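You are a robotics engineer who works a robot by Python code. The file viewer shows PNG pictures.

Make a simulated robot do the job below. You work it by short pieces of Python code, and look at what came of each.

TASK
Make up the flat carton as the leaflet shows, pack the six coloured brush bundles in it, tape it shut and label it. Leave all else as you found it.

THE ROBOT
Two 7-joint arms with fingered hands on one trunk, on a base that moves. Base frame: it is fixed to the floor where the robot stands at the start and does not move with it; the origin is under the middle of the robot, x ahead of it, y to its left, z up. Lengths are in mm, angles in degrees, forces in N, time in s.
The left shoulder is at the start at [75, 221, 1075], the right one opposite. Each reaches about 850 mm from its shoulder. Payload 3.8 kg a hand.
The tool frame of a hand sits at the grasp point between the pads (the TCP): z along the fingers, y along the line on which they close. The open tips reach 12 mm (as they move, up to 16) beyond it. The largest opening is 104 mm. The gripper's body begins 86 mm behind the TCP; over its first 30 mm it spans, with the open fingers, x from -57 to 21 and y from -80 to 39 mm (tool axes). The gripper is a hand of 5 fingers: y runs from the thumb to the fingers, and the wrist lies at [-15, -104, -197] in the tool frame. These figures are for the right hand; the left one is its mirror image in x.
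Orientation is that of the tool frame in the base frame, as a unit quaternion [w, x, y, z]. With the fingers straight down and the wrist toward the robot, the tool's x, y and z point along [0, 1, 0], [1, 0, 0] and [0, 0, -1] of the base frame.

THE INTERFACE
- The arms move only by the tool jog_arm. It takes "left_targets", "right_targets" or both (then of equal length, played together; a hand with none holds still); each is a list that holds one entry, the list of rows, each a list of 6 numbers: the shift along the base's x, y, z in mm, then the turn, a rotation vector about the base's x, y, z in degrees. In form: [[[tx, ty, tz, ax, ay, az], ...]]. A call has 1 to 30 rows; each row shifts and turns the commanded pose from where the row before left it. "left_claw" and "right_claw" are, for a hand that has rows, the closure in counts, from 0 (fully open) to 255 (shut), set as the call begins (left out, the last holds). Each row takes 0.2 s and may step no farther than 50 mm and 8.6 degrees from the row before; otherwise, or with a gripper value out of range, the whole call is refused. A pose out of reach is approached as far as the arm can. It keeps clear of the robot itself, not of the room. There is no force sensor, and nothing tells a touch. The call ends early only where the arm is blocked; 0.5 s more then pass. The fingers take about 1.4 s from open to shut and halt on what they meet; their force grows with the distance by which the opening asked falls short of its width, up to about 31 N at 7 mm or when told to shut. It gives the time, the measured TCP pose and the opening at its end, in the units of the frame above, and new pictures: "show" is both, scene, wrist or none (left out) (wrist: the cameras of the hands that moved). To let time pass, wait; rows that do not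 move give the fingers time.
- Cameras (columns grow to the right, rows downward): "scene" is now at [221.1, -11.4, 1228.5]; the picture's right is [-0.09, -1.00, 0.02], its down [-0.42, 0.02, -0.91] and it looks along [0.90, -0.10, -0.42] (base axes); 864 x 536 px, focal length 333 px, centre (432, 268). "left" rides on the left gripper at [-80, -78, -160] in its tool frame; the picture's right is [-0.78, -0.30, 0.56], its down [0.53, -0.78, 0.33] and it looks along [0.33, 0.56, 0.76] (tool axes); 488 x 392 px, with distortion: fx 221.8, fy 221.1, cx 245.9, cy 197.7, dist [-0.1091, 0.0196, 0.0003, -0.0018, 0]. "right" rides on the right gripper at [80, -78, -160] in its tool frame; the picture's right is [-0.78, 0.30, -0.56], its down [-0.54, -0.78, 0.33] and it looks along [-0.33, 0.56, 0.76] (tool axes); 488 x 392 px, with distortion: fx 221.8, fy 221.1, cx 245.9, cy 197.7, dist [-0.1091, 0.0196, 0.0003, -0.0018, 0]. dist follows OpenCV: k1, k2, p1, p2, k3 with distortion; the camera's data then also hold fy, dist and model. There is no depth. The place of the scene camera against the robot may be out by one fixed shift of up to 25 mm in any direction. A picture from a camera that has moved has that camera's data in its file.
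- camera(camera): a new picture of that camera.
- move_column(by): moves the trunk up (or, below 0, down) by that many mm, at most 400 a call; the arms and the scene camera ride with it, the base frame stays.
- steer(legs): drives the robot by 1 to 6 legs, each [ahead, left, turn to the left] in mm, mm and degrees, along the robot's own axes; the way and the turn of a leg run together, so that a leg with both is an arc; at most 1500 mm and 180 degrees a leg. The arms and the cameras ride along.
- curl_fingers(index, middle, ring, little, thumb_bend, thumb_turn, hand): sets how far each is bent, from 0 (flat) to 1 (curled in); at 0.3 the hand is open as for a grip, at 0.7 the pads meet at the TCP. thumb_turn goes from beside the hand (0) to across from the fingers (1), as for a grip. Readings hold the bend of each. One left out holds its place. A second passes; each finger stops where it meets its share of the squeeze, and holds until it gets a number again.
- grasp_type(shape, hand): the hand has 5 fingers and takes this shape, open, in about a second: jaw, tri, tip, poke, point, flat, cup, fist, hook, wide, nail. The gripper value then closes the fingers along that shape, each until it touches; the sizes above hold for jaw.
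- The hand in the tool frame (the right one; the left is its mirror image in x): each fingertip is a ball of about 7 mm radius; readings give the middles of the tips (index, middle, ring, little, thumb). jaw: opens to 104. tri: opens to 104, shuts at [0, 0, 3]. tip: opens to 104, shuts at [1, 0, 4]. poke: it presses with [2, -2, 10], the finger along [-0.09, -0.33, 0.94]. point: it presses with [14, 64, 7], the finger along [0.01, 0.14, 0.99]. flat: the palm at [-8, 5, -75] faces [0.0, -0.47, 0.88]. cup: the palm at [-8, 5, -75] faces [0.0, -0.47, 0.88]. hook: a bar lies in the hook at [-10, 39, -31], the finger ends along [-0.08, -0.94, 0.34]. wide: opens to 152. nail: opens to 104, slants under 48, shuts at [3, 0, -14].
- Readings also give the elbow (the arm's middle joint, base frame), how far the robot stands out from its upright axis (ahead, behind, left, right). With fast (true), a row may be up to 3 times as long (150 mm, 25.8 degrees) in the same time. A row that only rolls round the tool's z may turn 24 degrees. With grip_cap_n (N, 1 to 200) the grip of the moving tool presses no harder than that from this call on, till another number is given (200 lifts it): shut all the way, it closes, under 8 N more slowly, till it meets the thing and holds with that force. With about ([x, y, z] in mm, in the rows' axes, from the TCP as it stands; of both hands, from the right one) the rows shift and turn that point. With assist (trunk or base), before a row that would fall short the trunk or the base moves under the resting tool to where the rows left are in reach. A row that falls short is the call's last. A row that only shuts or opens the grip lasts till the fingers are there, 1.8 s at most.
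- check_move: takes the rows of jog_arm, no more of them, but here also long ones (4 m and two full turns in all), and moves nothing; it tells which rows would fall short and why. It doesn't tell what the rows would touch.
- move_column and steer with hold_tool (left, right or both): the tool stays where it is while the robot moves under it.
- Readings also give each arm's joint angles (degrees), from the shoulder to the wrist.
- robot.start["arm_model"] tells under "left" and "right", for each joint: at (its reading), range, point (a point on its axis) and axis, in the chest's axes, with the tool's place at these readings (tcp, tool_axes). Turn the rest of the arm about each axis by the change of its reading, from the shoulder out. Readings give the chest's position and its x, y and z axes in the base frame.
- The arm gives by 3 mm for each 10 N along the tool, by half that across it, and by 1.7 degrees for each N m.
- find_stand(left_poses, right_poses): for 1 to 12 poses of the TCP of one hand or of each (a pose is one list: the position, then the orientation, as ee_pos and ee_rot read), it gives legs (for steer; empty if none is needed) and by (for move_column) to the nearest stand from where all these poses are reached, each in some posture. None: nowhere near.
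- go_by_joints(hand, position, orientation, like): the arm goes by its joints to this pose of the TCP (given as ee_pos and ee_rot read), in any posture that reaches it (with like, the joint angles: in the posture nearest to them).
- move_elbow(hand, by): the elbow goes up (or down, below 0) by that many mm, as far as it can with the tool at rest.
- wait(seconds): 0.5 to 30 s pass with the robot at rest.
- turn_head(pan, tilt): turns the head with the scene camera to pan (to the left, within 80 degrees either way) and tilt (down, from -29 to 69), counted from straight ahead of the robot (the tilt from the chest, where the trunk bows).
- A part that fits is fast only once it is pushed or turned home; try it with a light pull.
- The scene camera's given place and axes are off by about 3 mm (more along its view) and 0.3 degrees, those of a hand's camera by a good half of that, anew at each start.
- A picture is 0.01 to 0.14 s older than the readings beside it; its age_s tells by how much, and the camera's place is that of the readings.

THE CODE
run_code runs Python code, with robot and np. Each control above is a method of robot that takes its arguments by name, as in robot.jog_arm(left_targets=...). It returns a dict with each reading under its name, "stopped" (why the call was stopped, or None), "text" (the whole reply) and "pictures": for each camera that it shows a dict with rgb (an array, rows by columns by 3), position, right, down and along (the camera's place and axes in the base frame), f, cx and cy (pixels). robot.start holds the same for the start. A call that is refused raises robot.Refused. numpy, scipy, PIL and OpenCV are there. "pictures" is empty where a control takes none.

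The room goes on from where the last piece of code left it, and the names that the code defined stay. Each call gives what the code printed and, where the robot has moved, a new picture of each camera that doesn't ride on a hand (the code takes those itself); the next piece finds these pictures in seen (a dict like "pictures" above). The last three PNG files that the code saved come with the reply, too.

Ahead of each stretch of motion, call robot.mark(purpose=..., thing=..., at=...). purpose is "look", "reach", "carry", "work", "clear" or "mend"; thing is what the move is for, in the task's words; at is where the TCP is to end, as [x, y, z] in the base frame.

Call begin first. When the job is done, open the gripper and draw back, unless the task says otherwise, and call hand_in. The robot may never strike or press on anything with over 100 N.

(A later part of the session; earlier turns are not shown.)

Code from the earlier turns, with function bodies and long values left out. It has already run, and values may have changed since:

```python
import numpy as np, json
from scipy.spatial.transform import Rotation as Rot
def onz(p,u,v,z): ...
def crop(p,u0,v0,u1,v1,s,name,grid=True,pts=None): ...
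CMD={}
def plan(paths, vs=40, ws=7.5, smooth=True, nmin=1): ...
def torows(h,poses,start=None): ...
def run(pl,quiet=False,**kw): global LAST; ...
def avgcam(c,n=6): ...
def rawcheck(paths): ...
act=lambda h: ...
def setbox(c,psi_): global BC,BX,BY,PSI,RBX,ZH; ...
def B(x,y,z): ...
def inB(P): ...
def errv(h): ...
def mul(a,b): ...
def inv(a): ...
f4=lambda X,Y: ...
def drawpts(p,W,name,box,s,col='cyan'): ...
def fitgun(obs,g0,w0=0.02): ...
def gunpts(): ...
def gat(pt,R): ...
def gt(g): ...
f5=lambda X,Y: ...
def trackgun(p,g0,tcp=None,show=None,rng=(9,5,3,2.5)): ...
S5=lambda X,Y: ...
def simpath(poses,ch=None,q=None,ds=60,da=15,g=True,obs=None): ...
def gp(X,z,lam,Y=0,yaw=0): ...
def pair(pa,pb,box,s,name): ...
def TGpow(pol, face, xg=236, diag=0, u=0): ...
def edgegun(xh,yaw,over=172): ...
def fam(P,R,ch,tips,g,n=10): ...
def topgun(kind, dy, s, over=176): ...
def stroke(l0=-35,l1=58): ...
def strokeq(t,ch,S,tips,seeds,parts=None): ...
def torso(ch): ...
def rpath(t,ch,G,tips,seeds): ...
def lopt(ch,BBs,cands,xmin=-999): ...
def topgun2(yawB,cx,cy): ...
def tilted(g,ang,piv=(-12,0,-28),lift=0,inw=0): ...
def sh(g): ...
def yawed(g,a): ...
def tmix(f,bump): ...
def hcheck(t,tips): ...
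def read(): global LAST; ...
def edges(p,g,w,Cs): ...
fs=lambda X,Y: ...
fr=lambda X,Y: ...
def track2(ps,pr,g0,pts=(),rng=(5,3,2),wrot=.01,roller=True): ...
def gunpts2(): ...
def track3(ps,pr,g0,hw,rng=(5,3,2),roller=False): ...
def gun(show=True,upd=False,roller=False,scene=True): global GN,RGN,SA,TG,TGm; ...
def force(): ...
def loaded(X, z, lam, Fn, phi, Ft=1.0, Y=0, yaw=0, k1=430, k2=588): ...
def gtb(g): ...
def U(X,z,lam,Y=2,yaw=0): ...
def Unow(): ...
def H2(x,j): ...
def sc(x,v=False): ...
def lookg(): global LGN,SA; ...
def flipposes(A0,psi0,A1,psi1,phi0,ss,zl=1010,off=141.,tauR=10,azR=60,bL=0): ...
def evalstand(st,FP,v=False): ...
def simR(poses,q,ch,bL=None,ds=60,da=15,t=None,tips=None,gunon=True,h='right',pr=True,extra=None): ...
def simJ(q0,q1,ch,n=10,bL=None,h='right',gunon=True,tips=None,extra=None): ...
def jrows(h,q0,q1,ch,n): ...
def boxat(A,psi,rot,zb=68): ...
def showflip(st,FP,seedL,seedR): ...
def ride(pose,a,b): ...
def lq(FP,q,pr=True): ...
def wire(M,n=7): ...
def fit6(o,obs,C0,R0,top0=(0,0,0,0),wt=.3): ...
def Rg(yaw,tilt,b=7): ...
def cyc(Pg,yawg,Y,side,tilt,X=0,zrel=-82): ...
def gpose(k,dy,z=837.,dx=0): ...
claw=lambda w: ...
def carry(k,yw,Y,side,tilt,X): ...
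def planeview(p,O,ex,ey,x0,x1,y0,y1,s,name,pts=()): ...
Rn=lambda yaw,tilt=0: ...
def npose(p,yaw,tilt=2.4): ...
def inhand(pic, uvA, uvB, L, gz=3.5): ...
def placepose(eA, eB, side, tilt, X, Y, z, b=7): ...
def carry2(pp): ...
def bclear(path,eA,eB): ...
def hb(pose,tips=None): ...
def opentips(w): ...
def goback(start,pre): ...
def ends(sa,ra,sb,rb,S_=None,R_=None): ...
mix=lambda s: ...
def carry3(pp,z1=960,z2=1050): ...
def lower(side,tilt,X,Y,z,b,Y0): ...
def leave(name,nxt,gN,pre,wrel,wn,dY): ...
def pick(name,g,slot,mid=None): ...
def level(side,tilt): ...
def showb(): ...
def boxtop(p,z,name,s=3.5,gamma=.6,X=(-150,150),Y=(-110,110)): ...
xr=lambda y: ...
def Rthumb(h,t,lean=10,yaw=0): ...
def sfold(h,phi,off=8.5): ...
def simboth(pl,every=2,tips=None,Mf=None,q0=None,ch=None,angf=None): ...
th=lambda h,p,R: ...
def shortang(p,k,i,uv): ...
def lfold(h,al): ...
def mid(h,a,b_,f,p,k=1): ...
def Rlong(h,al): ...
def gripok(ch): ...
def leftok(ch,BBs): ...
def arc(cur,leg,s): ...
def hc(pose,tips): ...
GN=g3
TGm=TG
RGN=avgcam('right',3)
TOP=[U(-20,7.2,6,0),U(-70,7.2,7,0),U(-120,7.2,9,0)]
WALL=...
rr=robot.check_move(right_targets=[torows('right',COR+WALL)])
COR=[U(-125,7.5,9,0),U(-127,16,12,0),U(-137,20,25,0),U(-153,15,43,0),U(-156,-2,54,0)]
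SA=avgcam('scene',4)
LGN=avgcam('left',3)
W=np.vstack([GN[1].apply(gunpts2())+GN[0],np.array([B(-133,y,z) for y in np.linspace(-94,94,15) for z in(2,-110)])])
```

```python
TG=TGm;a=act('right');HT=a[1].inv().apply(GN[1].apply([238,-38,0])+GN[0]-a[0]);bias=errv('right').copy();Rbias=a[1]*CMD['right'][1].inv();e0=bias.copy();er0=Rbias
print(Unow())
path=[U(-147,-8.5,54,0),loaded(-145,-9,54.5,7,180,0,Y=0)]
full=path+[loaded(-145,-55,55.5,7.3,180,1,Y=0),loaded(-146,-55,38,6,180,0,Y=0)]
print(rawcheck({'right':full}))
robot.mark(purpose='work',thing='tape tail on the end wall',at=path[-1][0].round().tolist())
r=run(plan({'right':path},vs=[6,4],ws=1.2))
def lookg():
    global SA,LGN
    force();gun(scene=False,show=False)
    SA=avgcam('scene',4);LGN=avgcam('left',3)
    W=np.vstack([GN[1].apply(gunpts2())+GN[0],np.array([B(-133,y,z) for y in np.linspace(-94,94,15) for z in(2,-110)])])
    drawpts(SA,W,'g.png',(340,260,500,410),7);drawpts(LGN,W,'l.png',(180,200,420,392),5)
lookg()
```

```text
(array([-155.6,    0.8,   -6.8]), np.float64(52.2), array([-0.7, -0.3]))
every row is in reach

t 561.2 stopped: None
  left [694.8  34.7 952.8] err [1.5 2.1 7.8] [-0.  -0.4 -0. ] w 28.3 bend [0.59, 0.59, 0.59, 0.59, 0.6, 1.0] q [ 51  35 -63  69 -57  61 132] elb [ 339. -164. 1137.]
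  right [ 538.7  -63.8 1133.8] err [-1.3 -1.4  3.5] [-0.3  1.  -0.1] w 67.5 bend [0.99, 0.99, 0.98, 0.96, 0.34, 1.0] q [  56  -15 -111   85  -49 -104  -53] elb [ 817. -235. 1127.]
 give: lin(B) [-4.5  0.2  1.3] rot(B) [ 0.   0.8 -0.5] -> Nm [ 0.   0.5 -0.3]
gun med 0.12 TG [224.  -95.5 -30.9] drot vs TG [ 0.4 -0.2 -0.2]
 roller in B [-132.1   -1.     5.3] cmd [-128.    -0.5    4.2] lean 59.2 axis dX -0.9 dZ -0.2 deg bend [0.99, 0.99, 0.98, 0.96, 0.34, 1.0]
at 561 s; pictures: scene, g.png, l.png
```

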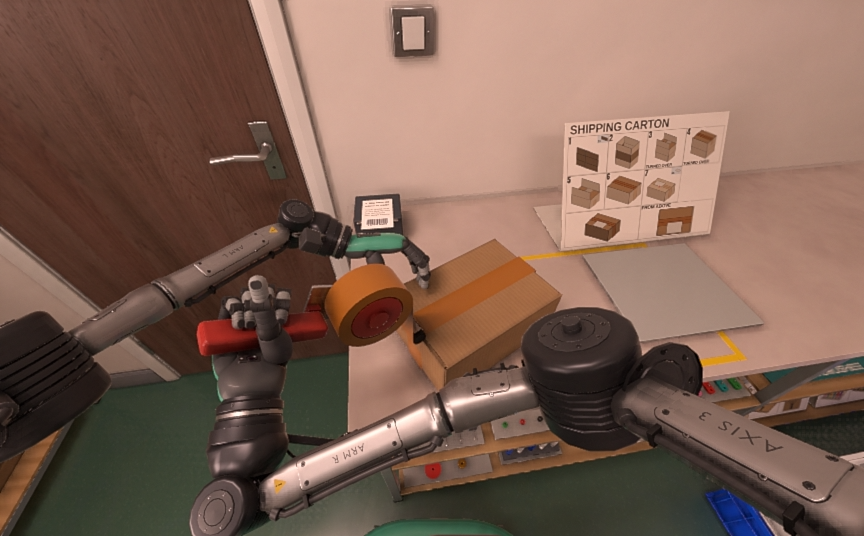

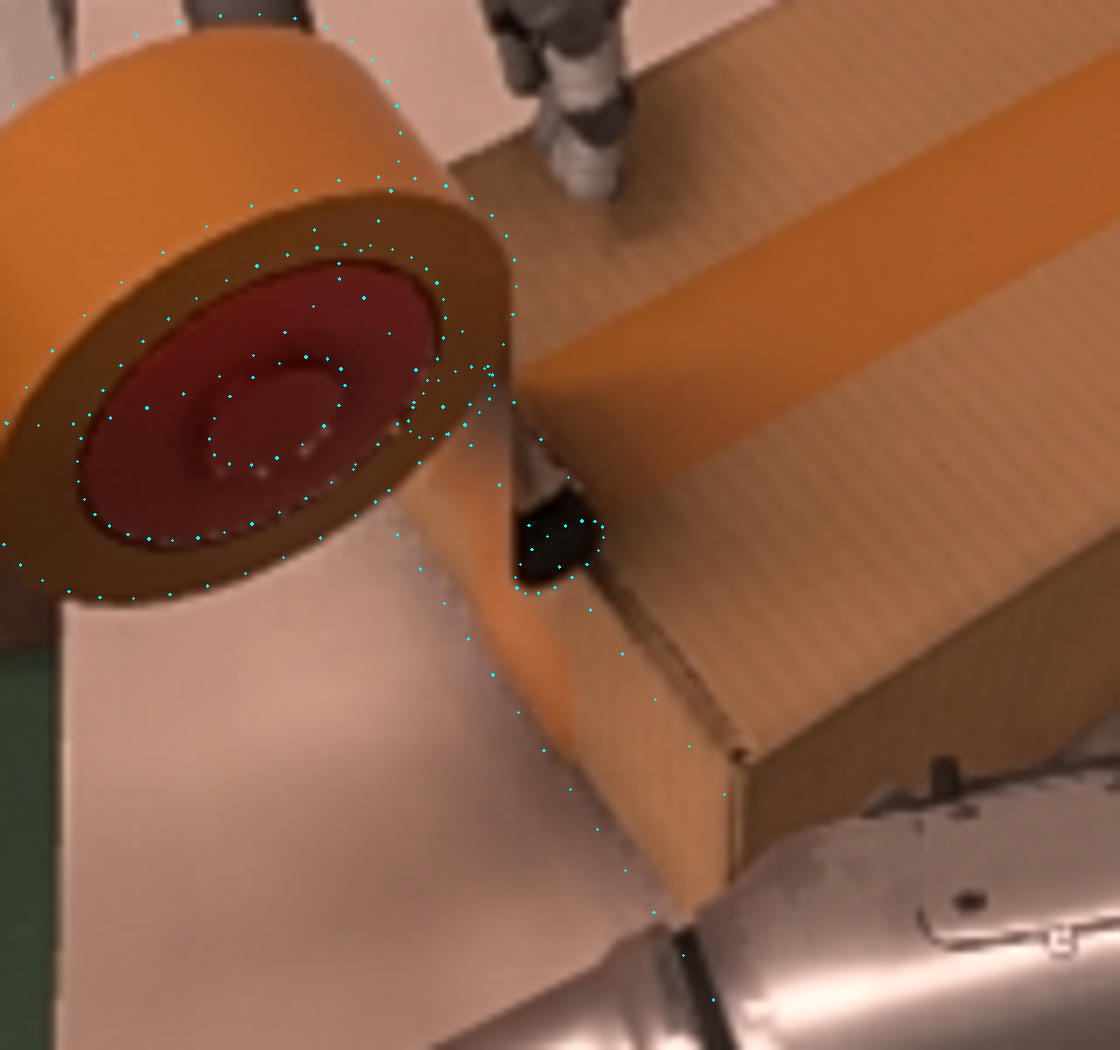

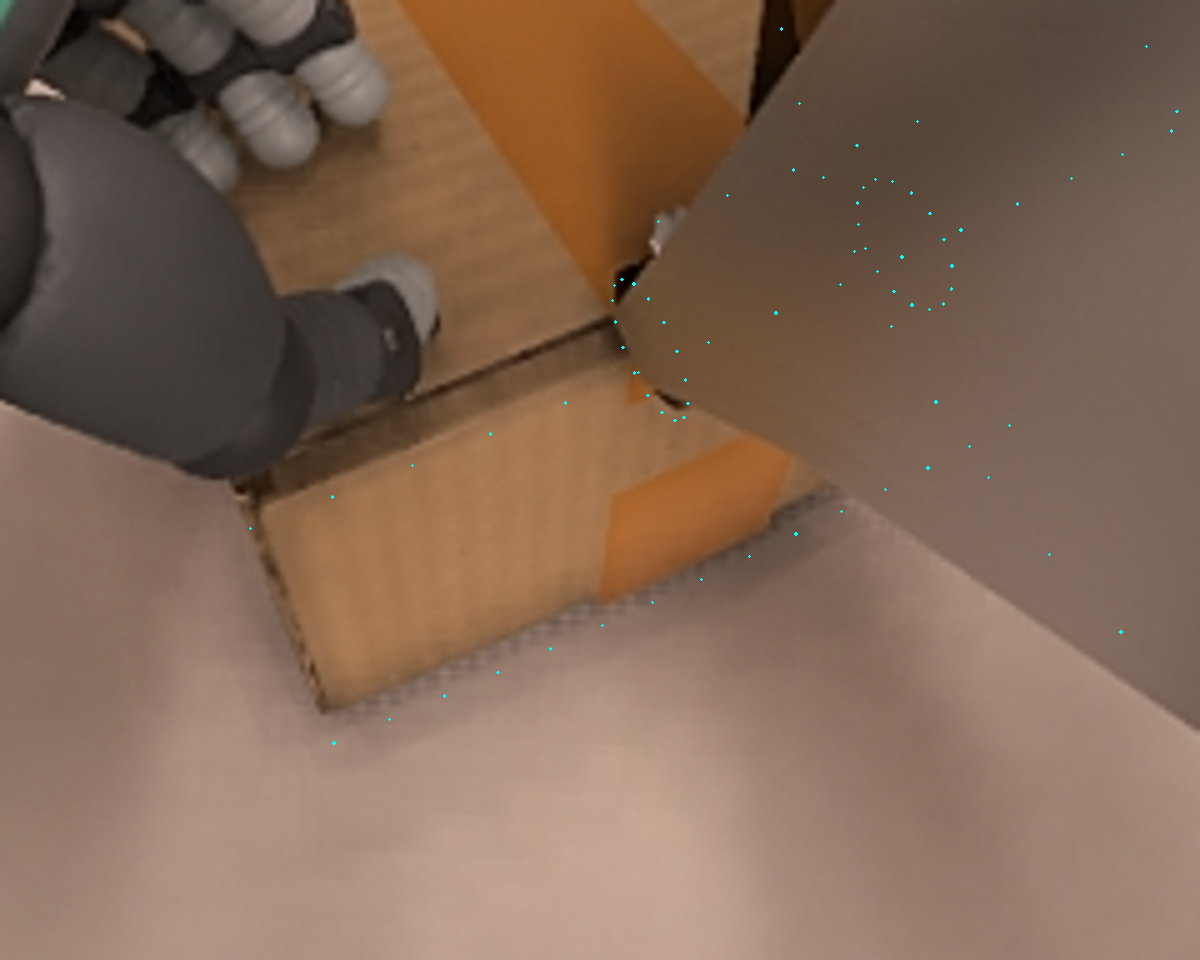

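```python
SA=avgcam('scene',8);LGN=avgcam('left',4)
crop(SA,380,225,580,400,6,'c.png');crop(LGN,200,110,380,360,5,'l.png')
```

```text
at 561 s; pictures: c.png, l.png
```

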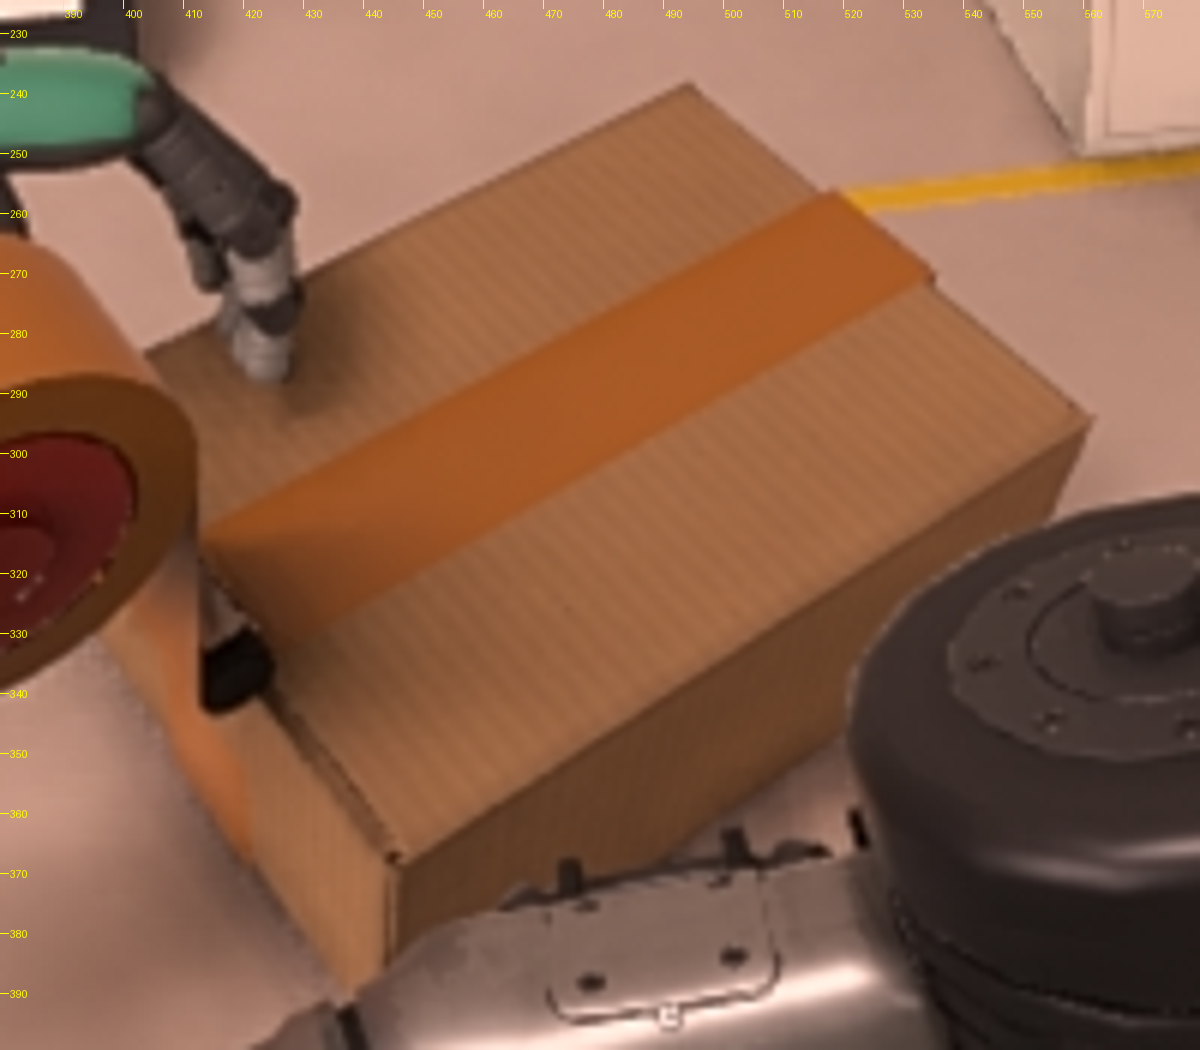

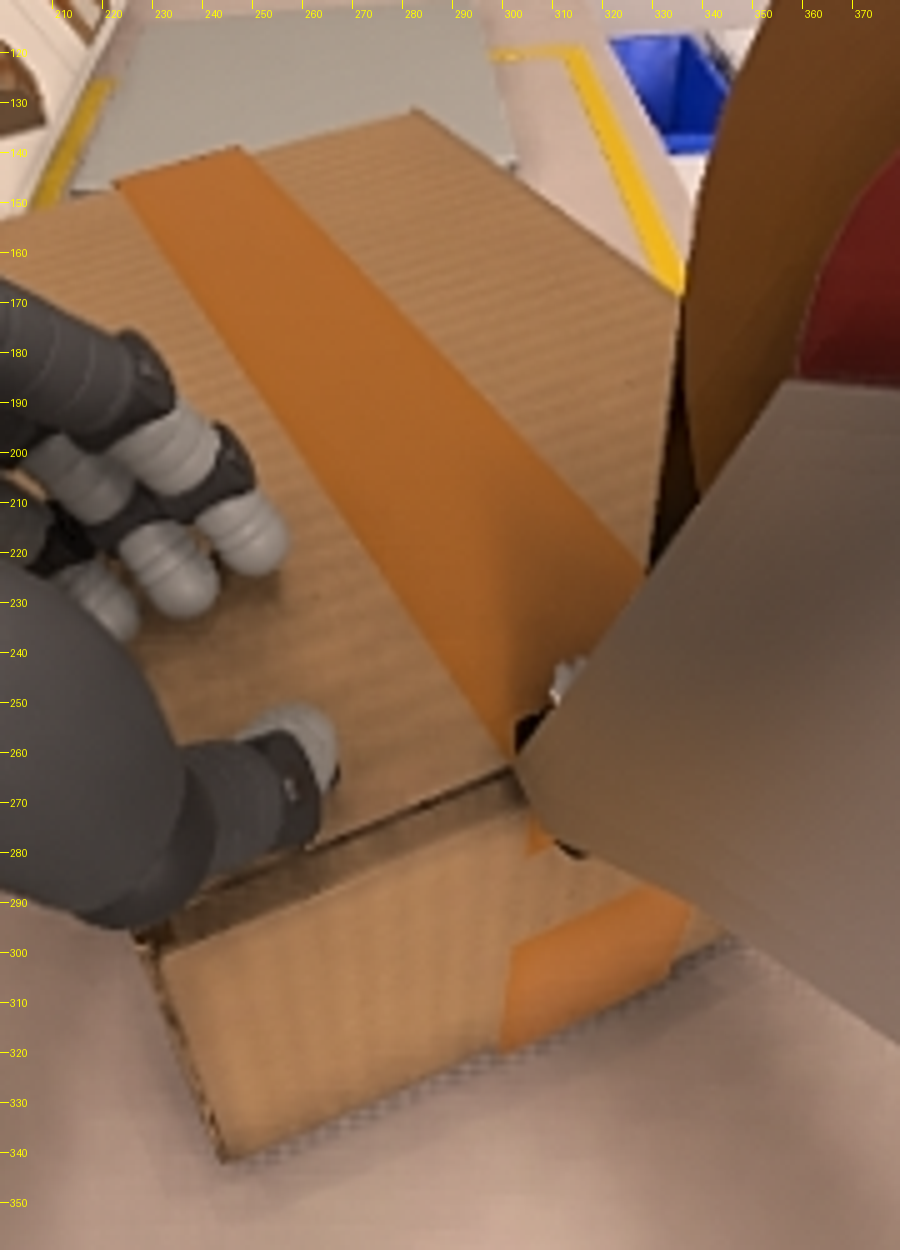

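```python
cs=[inB(onz(SA,*uv,ZH+4.6))[0] for uv in[(494.3-.5,238.3-.5),(561.7-.5,294.2-.5),(446.5-.5,368.5-.5)]];print(np.round(cs,1))
print('long edge yaw',np.degrees(np.arctan2(cs[1][1]-cs[2][1],cs[1][0]-cs[2][0])),'short',np.degrees(np.arctan2(-(cs[0][0]-cs[1][0]),cs[0][1]-cs[1][1])))
for uv in[(231.6-.5,301.5-.5),(306-.5,272-.5)]: print('wall top (left cam)',inB(onz(LGN,*uv,ZH+0))[0].round(1))
for uv in[(244.5-.5,341.5-.5),(345-.5,297-.5)]: print('wall bottom (left cam)',inB(onz(LGN,*uv,820))[0].round(1))
for z in(0,5,10,15): print('roller end',z,inB(onz(SA,418.5-.5,336-.5,ZH+z))[0].round(1))
print(inB(GN[0]+GN[1].apply([0,0,25.5])))
```

```text
[[ 131.2   96.4    4.6]
 [ 132.6  -88.     4.6]
 [-125.4  -90.9    4.6]]
long edge yaw 0.6453985621644842 short 0.4245385855451233
wall top (left cam) [-129.1   92.     0. ]
wall top (left cam) [-129.4   26.2    0. ]
wall bottom (left cam) [-124.4   94.  -111.5]
wall bottom (left cam) [-125.   -41.7 -111.5]
roller end 0 [-129.3  -16.5    0. ]
roller end 5 [-130.8  -19.2    5. ]
roller end 10 [-132.3  -22.    10. ]
roller end 15 [-133.9  -24.7   15. ]
[[-132.5  -26.5    5.2]]
at 561 s; pictures: none, as the robot has not moved
```

```python
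TG_h=TGm
gun(scene=True,roller=True,show=False);force()
LGN=avgcam('left',3)
W=np.vstack([GN[1].apply(gunpts2())+GN[0]])
drawpts(SA,W,'g.png',(180,250,450,400),5);drawpts(RGN,W,'g2.png',(0,0,488,392),2.4);drawpts(LGN,W,'l.png',(180,60,488,392),3)
```

```text
gun med 0.38 TG [221.7 -98.  -35.1] drot vs TG [ 0.8  1.2 -1.1]
 roller in B [-131.6    1.     6. ] cmd [-128.    -0.5    4.2] lean 60.1 axis dX 0.1 dZ -1.3 deg bend [0.99, 0.99, 0.98, 0.96, 0.34, 1.0]
 give: lin(B) [-4.5  0.2  1.3] rot(B) [ 0.   0.8 -0.5] -> Nm [ 0.   0.5 -0.3]
at 561 s; pictures: g.png, g2.png, l.png
```

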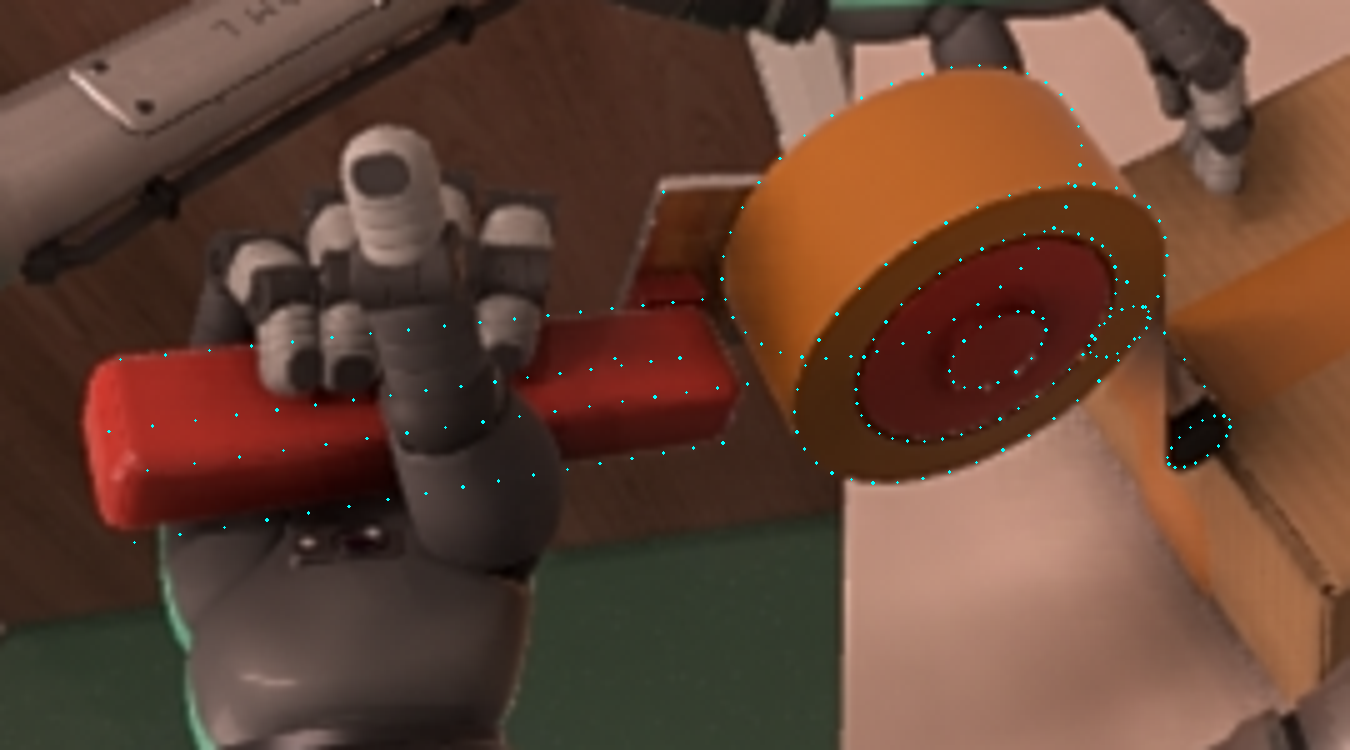

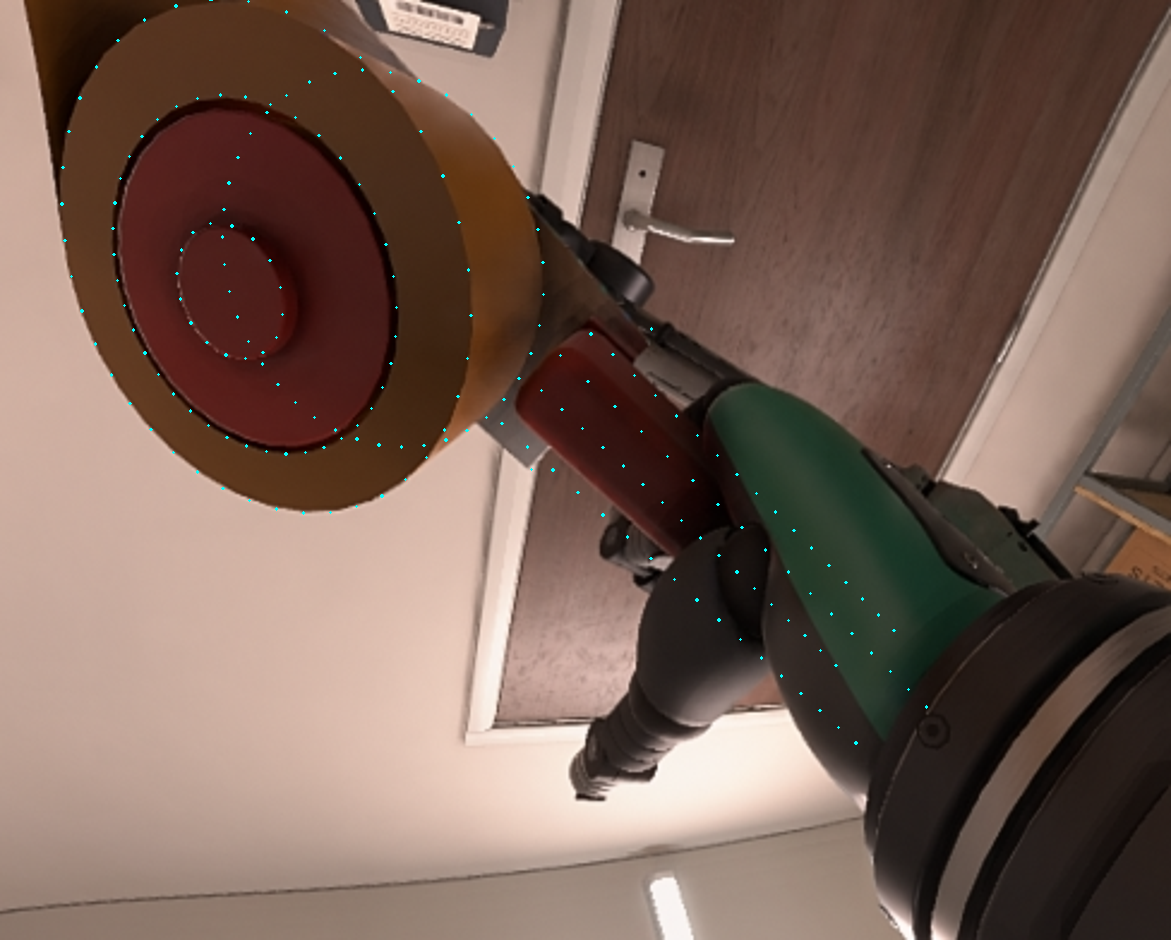

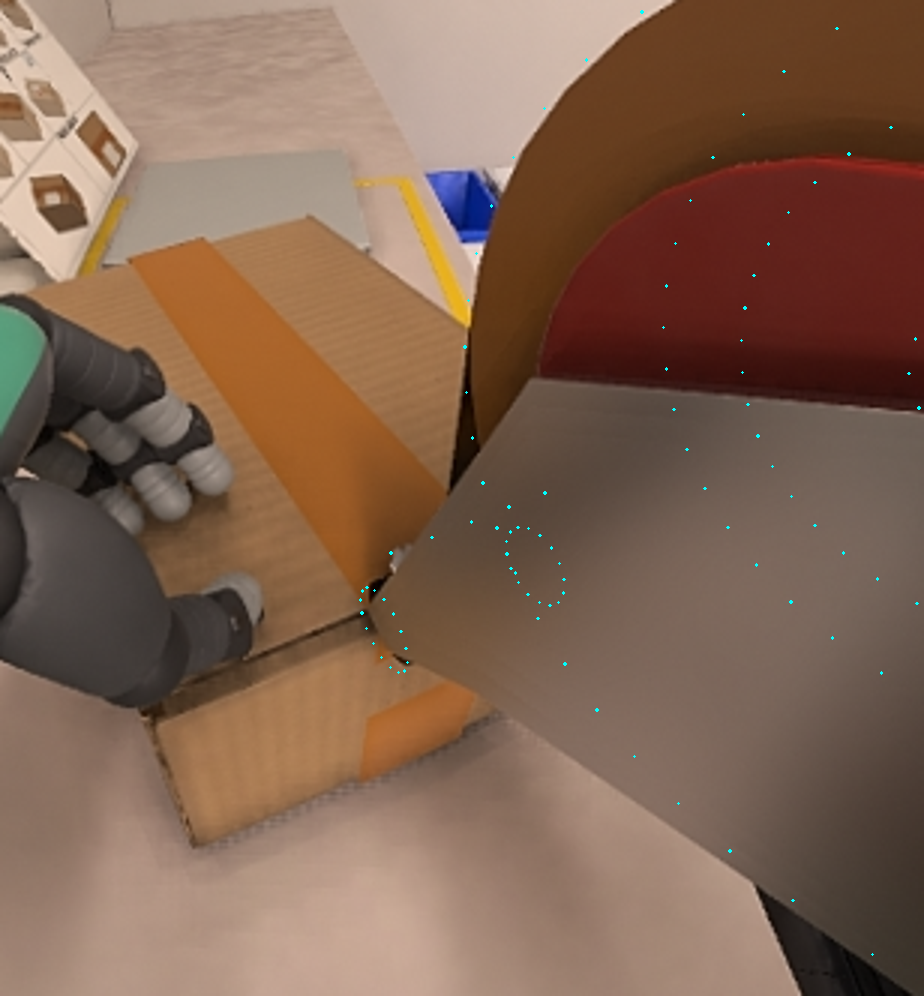

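```python
TGm=TG_h
bias=np.array([0.8,-0.5,1.8]);Rbias=Rot.identity();e0=bias.copy();er0=Rbias
print(Unow())
path=[U(-143,-1,56,1.5),U(-143,-18,54,1.5),loaded(-141,-25,55,7,180,0,Y=1.5)]
for p in path: print(inB(mul((p[0]+bias,p[1]),inv(TG))[0])[0].round(1))
print(rawcheck({'right':path+[loaded(-141,-55,55.5,7.3,180,1,Y=1.5),loaded(-142,-55,38,6,180,0,Y=1.5)]}))
robot.mark(purpose='work',thing='tape tail on the end wall',at=path[-1][0].round().tolist())
r=run(plan({'right':path},vs=[8,8,4],ws=1.5,smooth=False))
lookg()
```

```text
(array([-127.4,   -1.3,    6. ]), np.float64(60.0), array([-0.4,  0.1]))
[-143.     1.5   -1. ]
[-143.     1.5  -18. ]
[-122.2    1.5  -10.4]
every row is in reach

t 563.5 stopped: None
  left [694.8  35.  952.2] err [1.5 2.4 7.2] [-0.  -0.4 -0. ] w 28.1 bend [0.59, 0.59, 0.59, 0.59, 0.6, 1.0] q [ 51  35 -63  68 -57  61 132] elb [ 340. -166. 1141.]
  right [ 541.5  -60.1 1114.5] err [-2.  -0.6  1. ] [-1.   3.2  0.2] w 67.3 bend [0.99, 0.99, 0.97, 0.95, 0.34, 1.0] q [  42  -11 -101   83  -65  -94  -55] elb [ 828. -278. 1080.]
 give: lin(B) [-2.6  1.  -0.8] rot(B) [0.3 3.3 0.2] -> Nm [0.2 1.9 0.1]
gun med 0.12 TG [225.  -95.2 -33.4] drot vs TG [ 2.  -0.8  1.4]
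 roller in B [-140.4    2.3  -23.8] cmd [-122.7    2.3  -12.2] lean 55.5 axis dX -1.6 dZ -1.6 deg bend [0.99, 0.99, 0.97, 0.95, 0.34, 1.0]
at 563 s; pictures: scene, g.png, l.png
```

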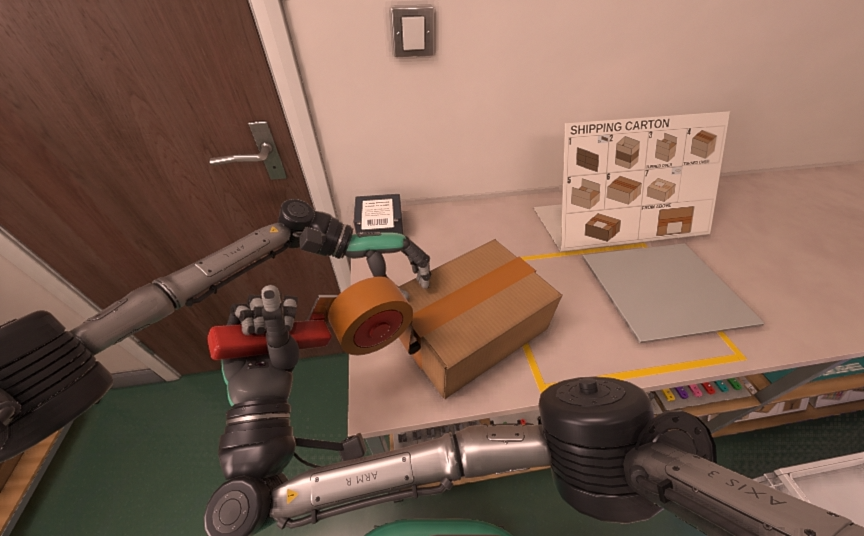

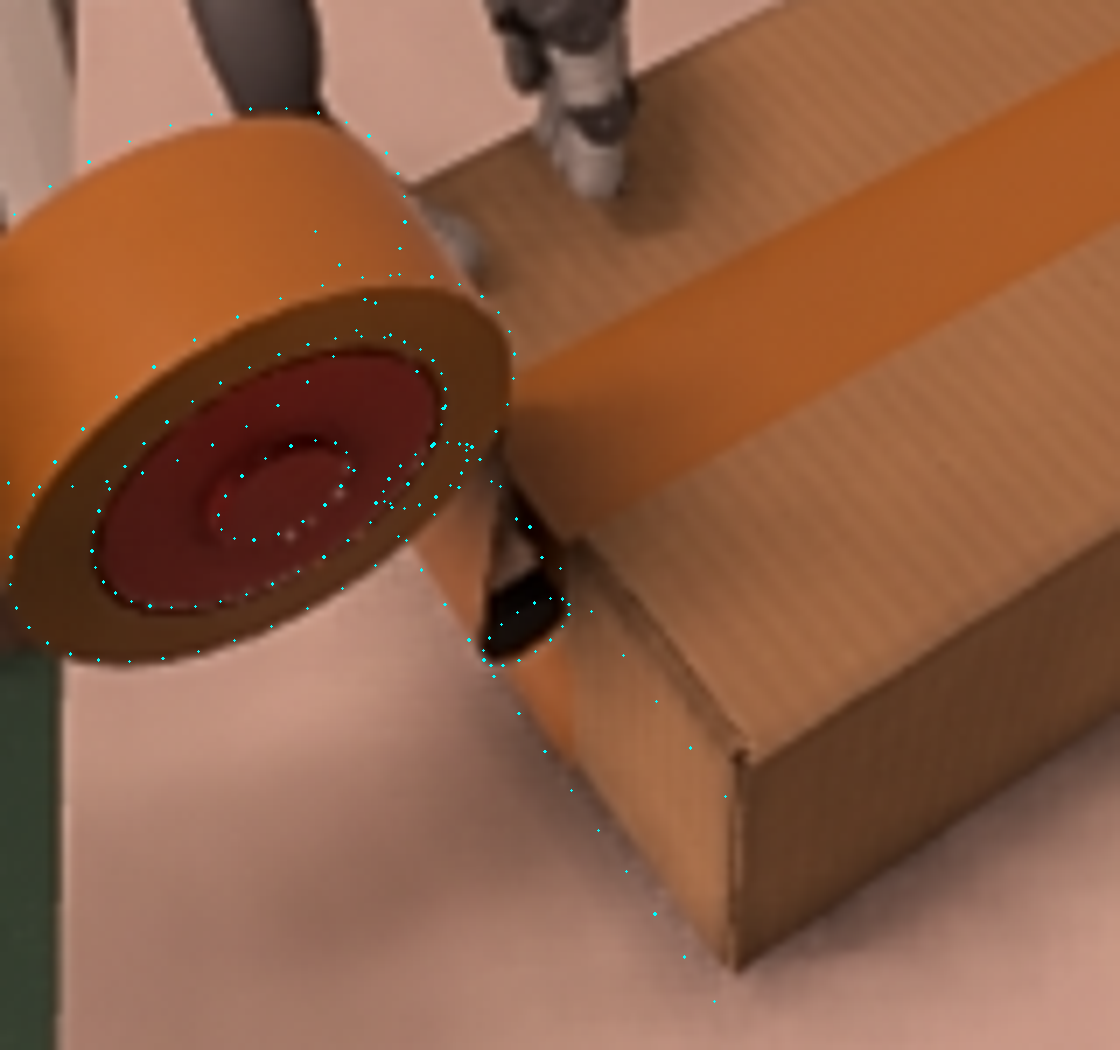

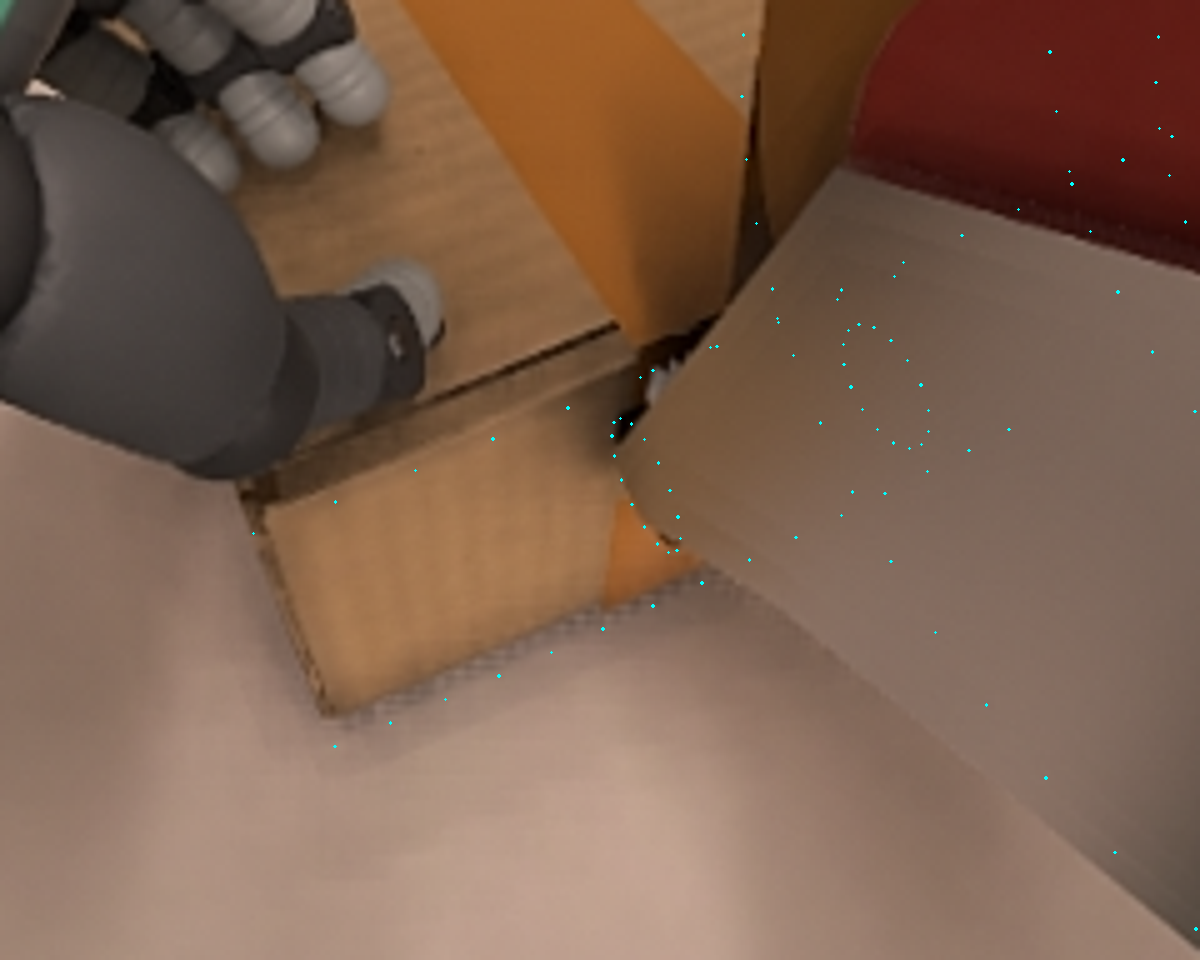

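```python
path=[loaded(-141.3,-55,55.5,7,180,1,Y=1.5)]
robot.mark(purpose='work',thing='tape tail on the end wall',at=path[-1][0].round().tolist())
r=run(plan({'right':path},vs=7,ws=1.2))
lookg()
```

```text
t 564.9 stopped: None
  left [695.3  35.8 952.7] err [2.  3.2 7.7] [-0.  -0.4 -0. ] w 29.5 bend [0.59, 0.59, 0.59, 0.59, 0.59, 1.0] q [ 51  35 -63  68 -57  61 131] elb [ 337. -164. 1143.]
  right [ 541.   -60.5 1084.1] err [-0.8 -0.3  2.4] [-1.   2.7  0.1] w 67.4 bend [0.99, 0.99, 0.98, 0.95, 0.34, 1.0] q [ 33 -11 -97  77 -75 -88 -52] elb [ 822. -315. 1054.]
 give: lin(B) [-1.4  0.8  0.6] rot(B) [0.1 2.9 0.1] -> Nm [0.1 1.7 0. ]
gun med 0.12 TG [226.8 -95.  -34.1] drot vs TG [ 2.4 -0.6  2.4]
 roller in B [-142.5    1.7  -57. ] cmd [-125.1    2.3  -44.5] lean 54.7 axis dX -1.8 dZ -1.7 deg bend [0.99, 0.99, 0.98, 0.95, 0.34, 1.0]
at 565 s; pictures: scene, g.png, l.png
```

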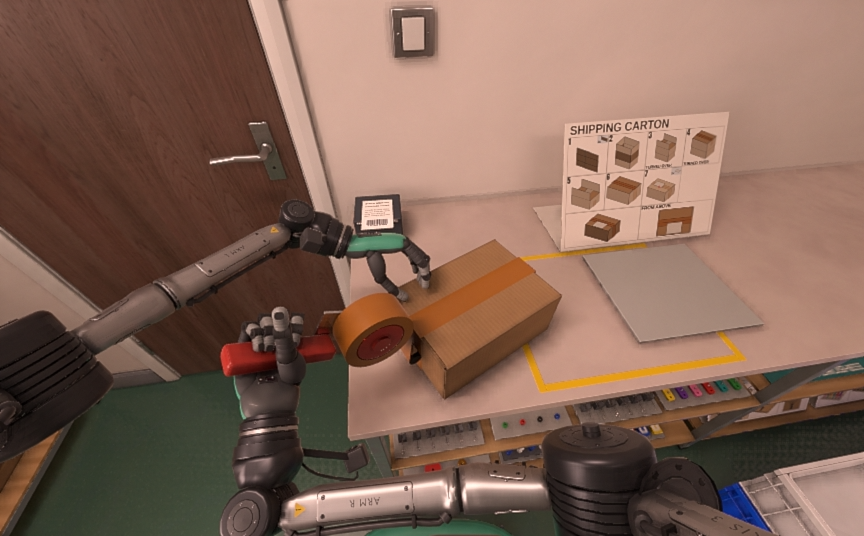

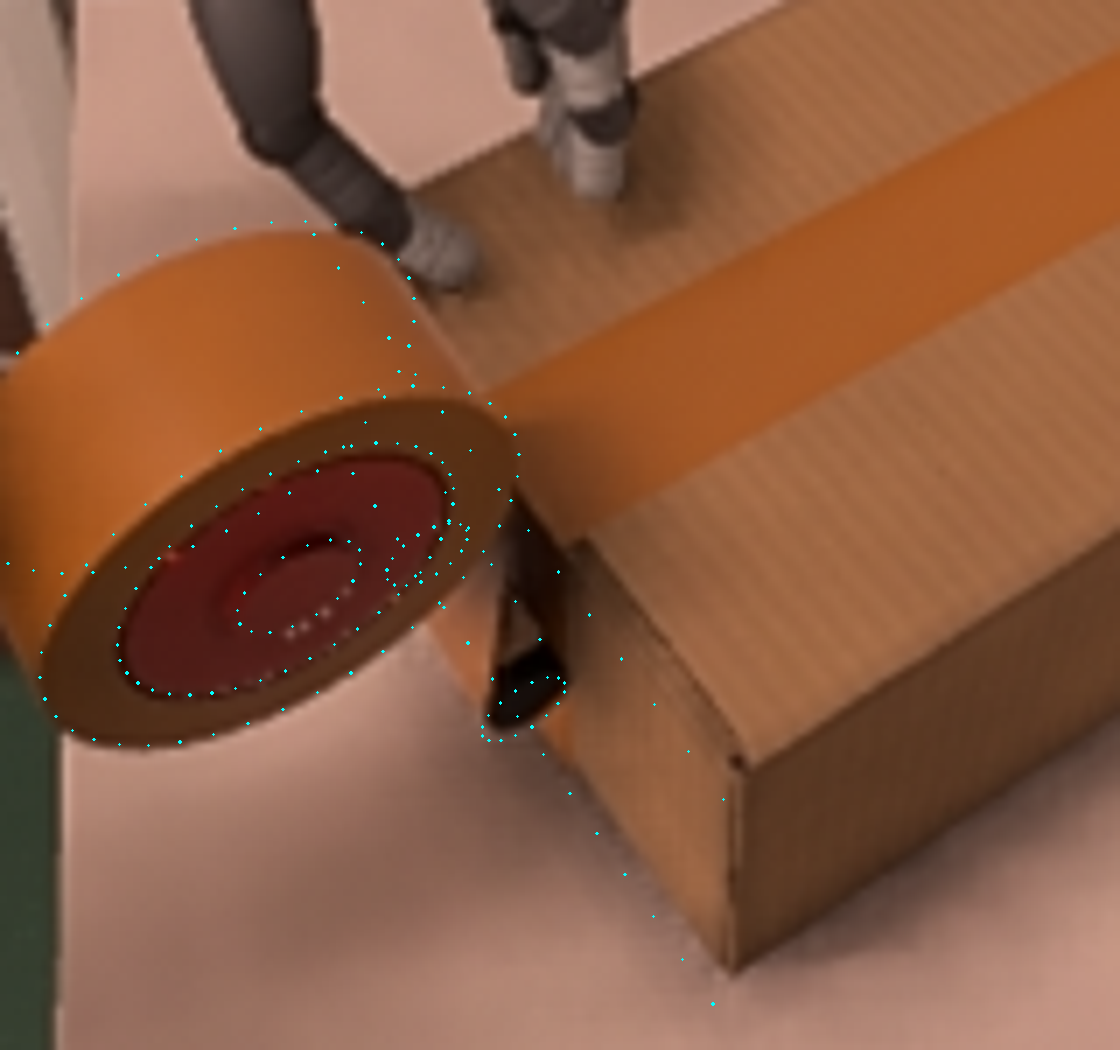

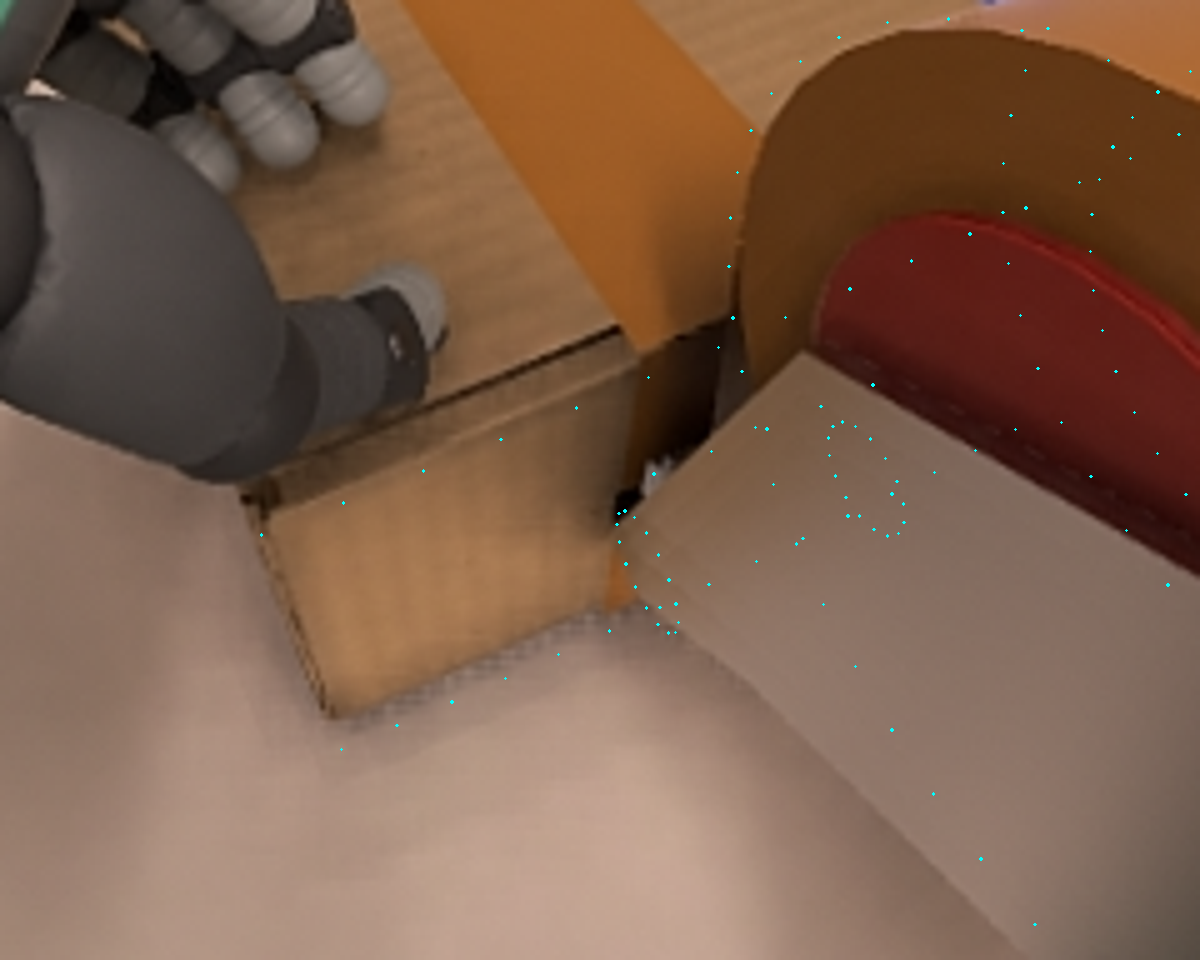

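```python
path=[loaded(-142,-55,47,6,180,0,Y=1.5),loaded(-143.5,-55,38,6,180,0,Y=1.5)]
print(rawcheck({'right':path}))
robot.mark(purpose='work',thing='cut the tape',at=path[-1][0].round().tolist())
r=run(plan({'right':path},vs=12,ws=2.5))
lookg()
```

```text
every row is in reach

t 566.7 stopped: None
  left [695.2  35.8 952.9] err [1.9 3.2 7.9] [-0.  -0.4 -0. ] w 29.5 bend [0.59, 0.59, 0.59, 0.59, 0.59, 1.0] q [ 51  35 -63  68 -57  61 131] elb [ 337. -164. 1143.]
  right [ 601.6  -34.1 1115.4] err [-0.5  0.3  2.9] [-1.1  2.7  0.5] w 67.4 bend [0.99, 0.99, 0.98, 0.95, 0.34, 1.0] q [ 30  -2 -85  95 -69 -83 -51] elb [ 862. -321. 1040.]
 give: lin(B) [-0.9  1.3  1.1] rot(B) [0.1 3.  0.5] -> Nm [0.  1.7 0.3]
gun med 0.13 TG [224.5 -95.  -34.1] drot vs TG [ 2.5 -0.8  1.5]
 roller in B [-139.7    1.7  -51.2] cmd [-121.5    2.3  -47.2] lean 38.9 axis dX -2.0 dZ -1.0 deg bend [0.99, 0.99, 0.98, 0.95, 0.34, 1.0]
at 567 s; pictures: scene, g.png, l.png
```

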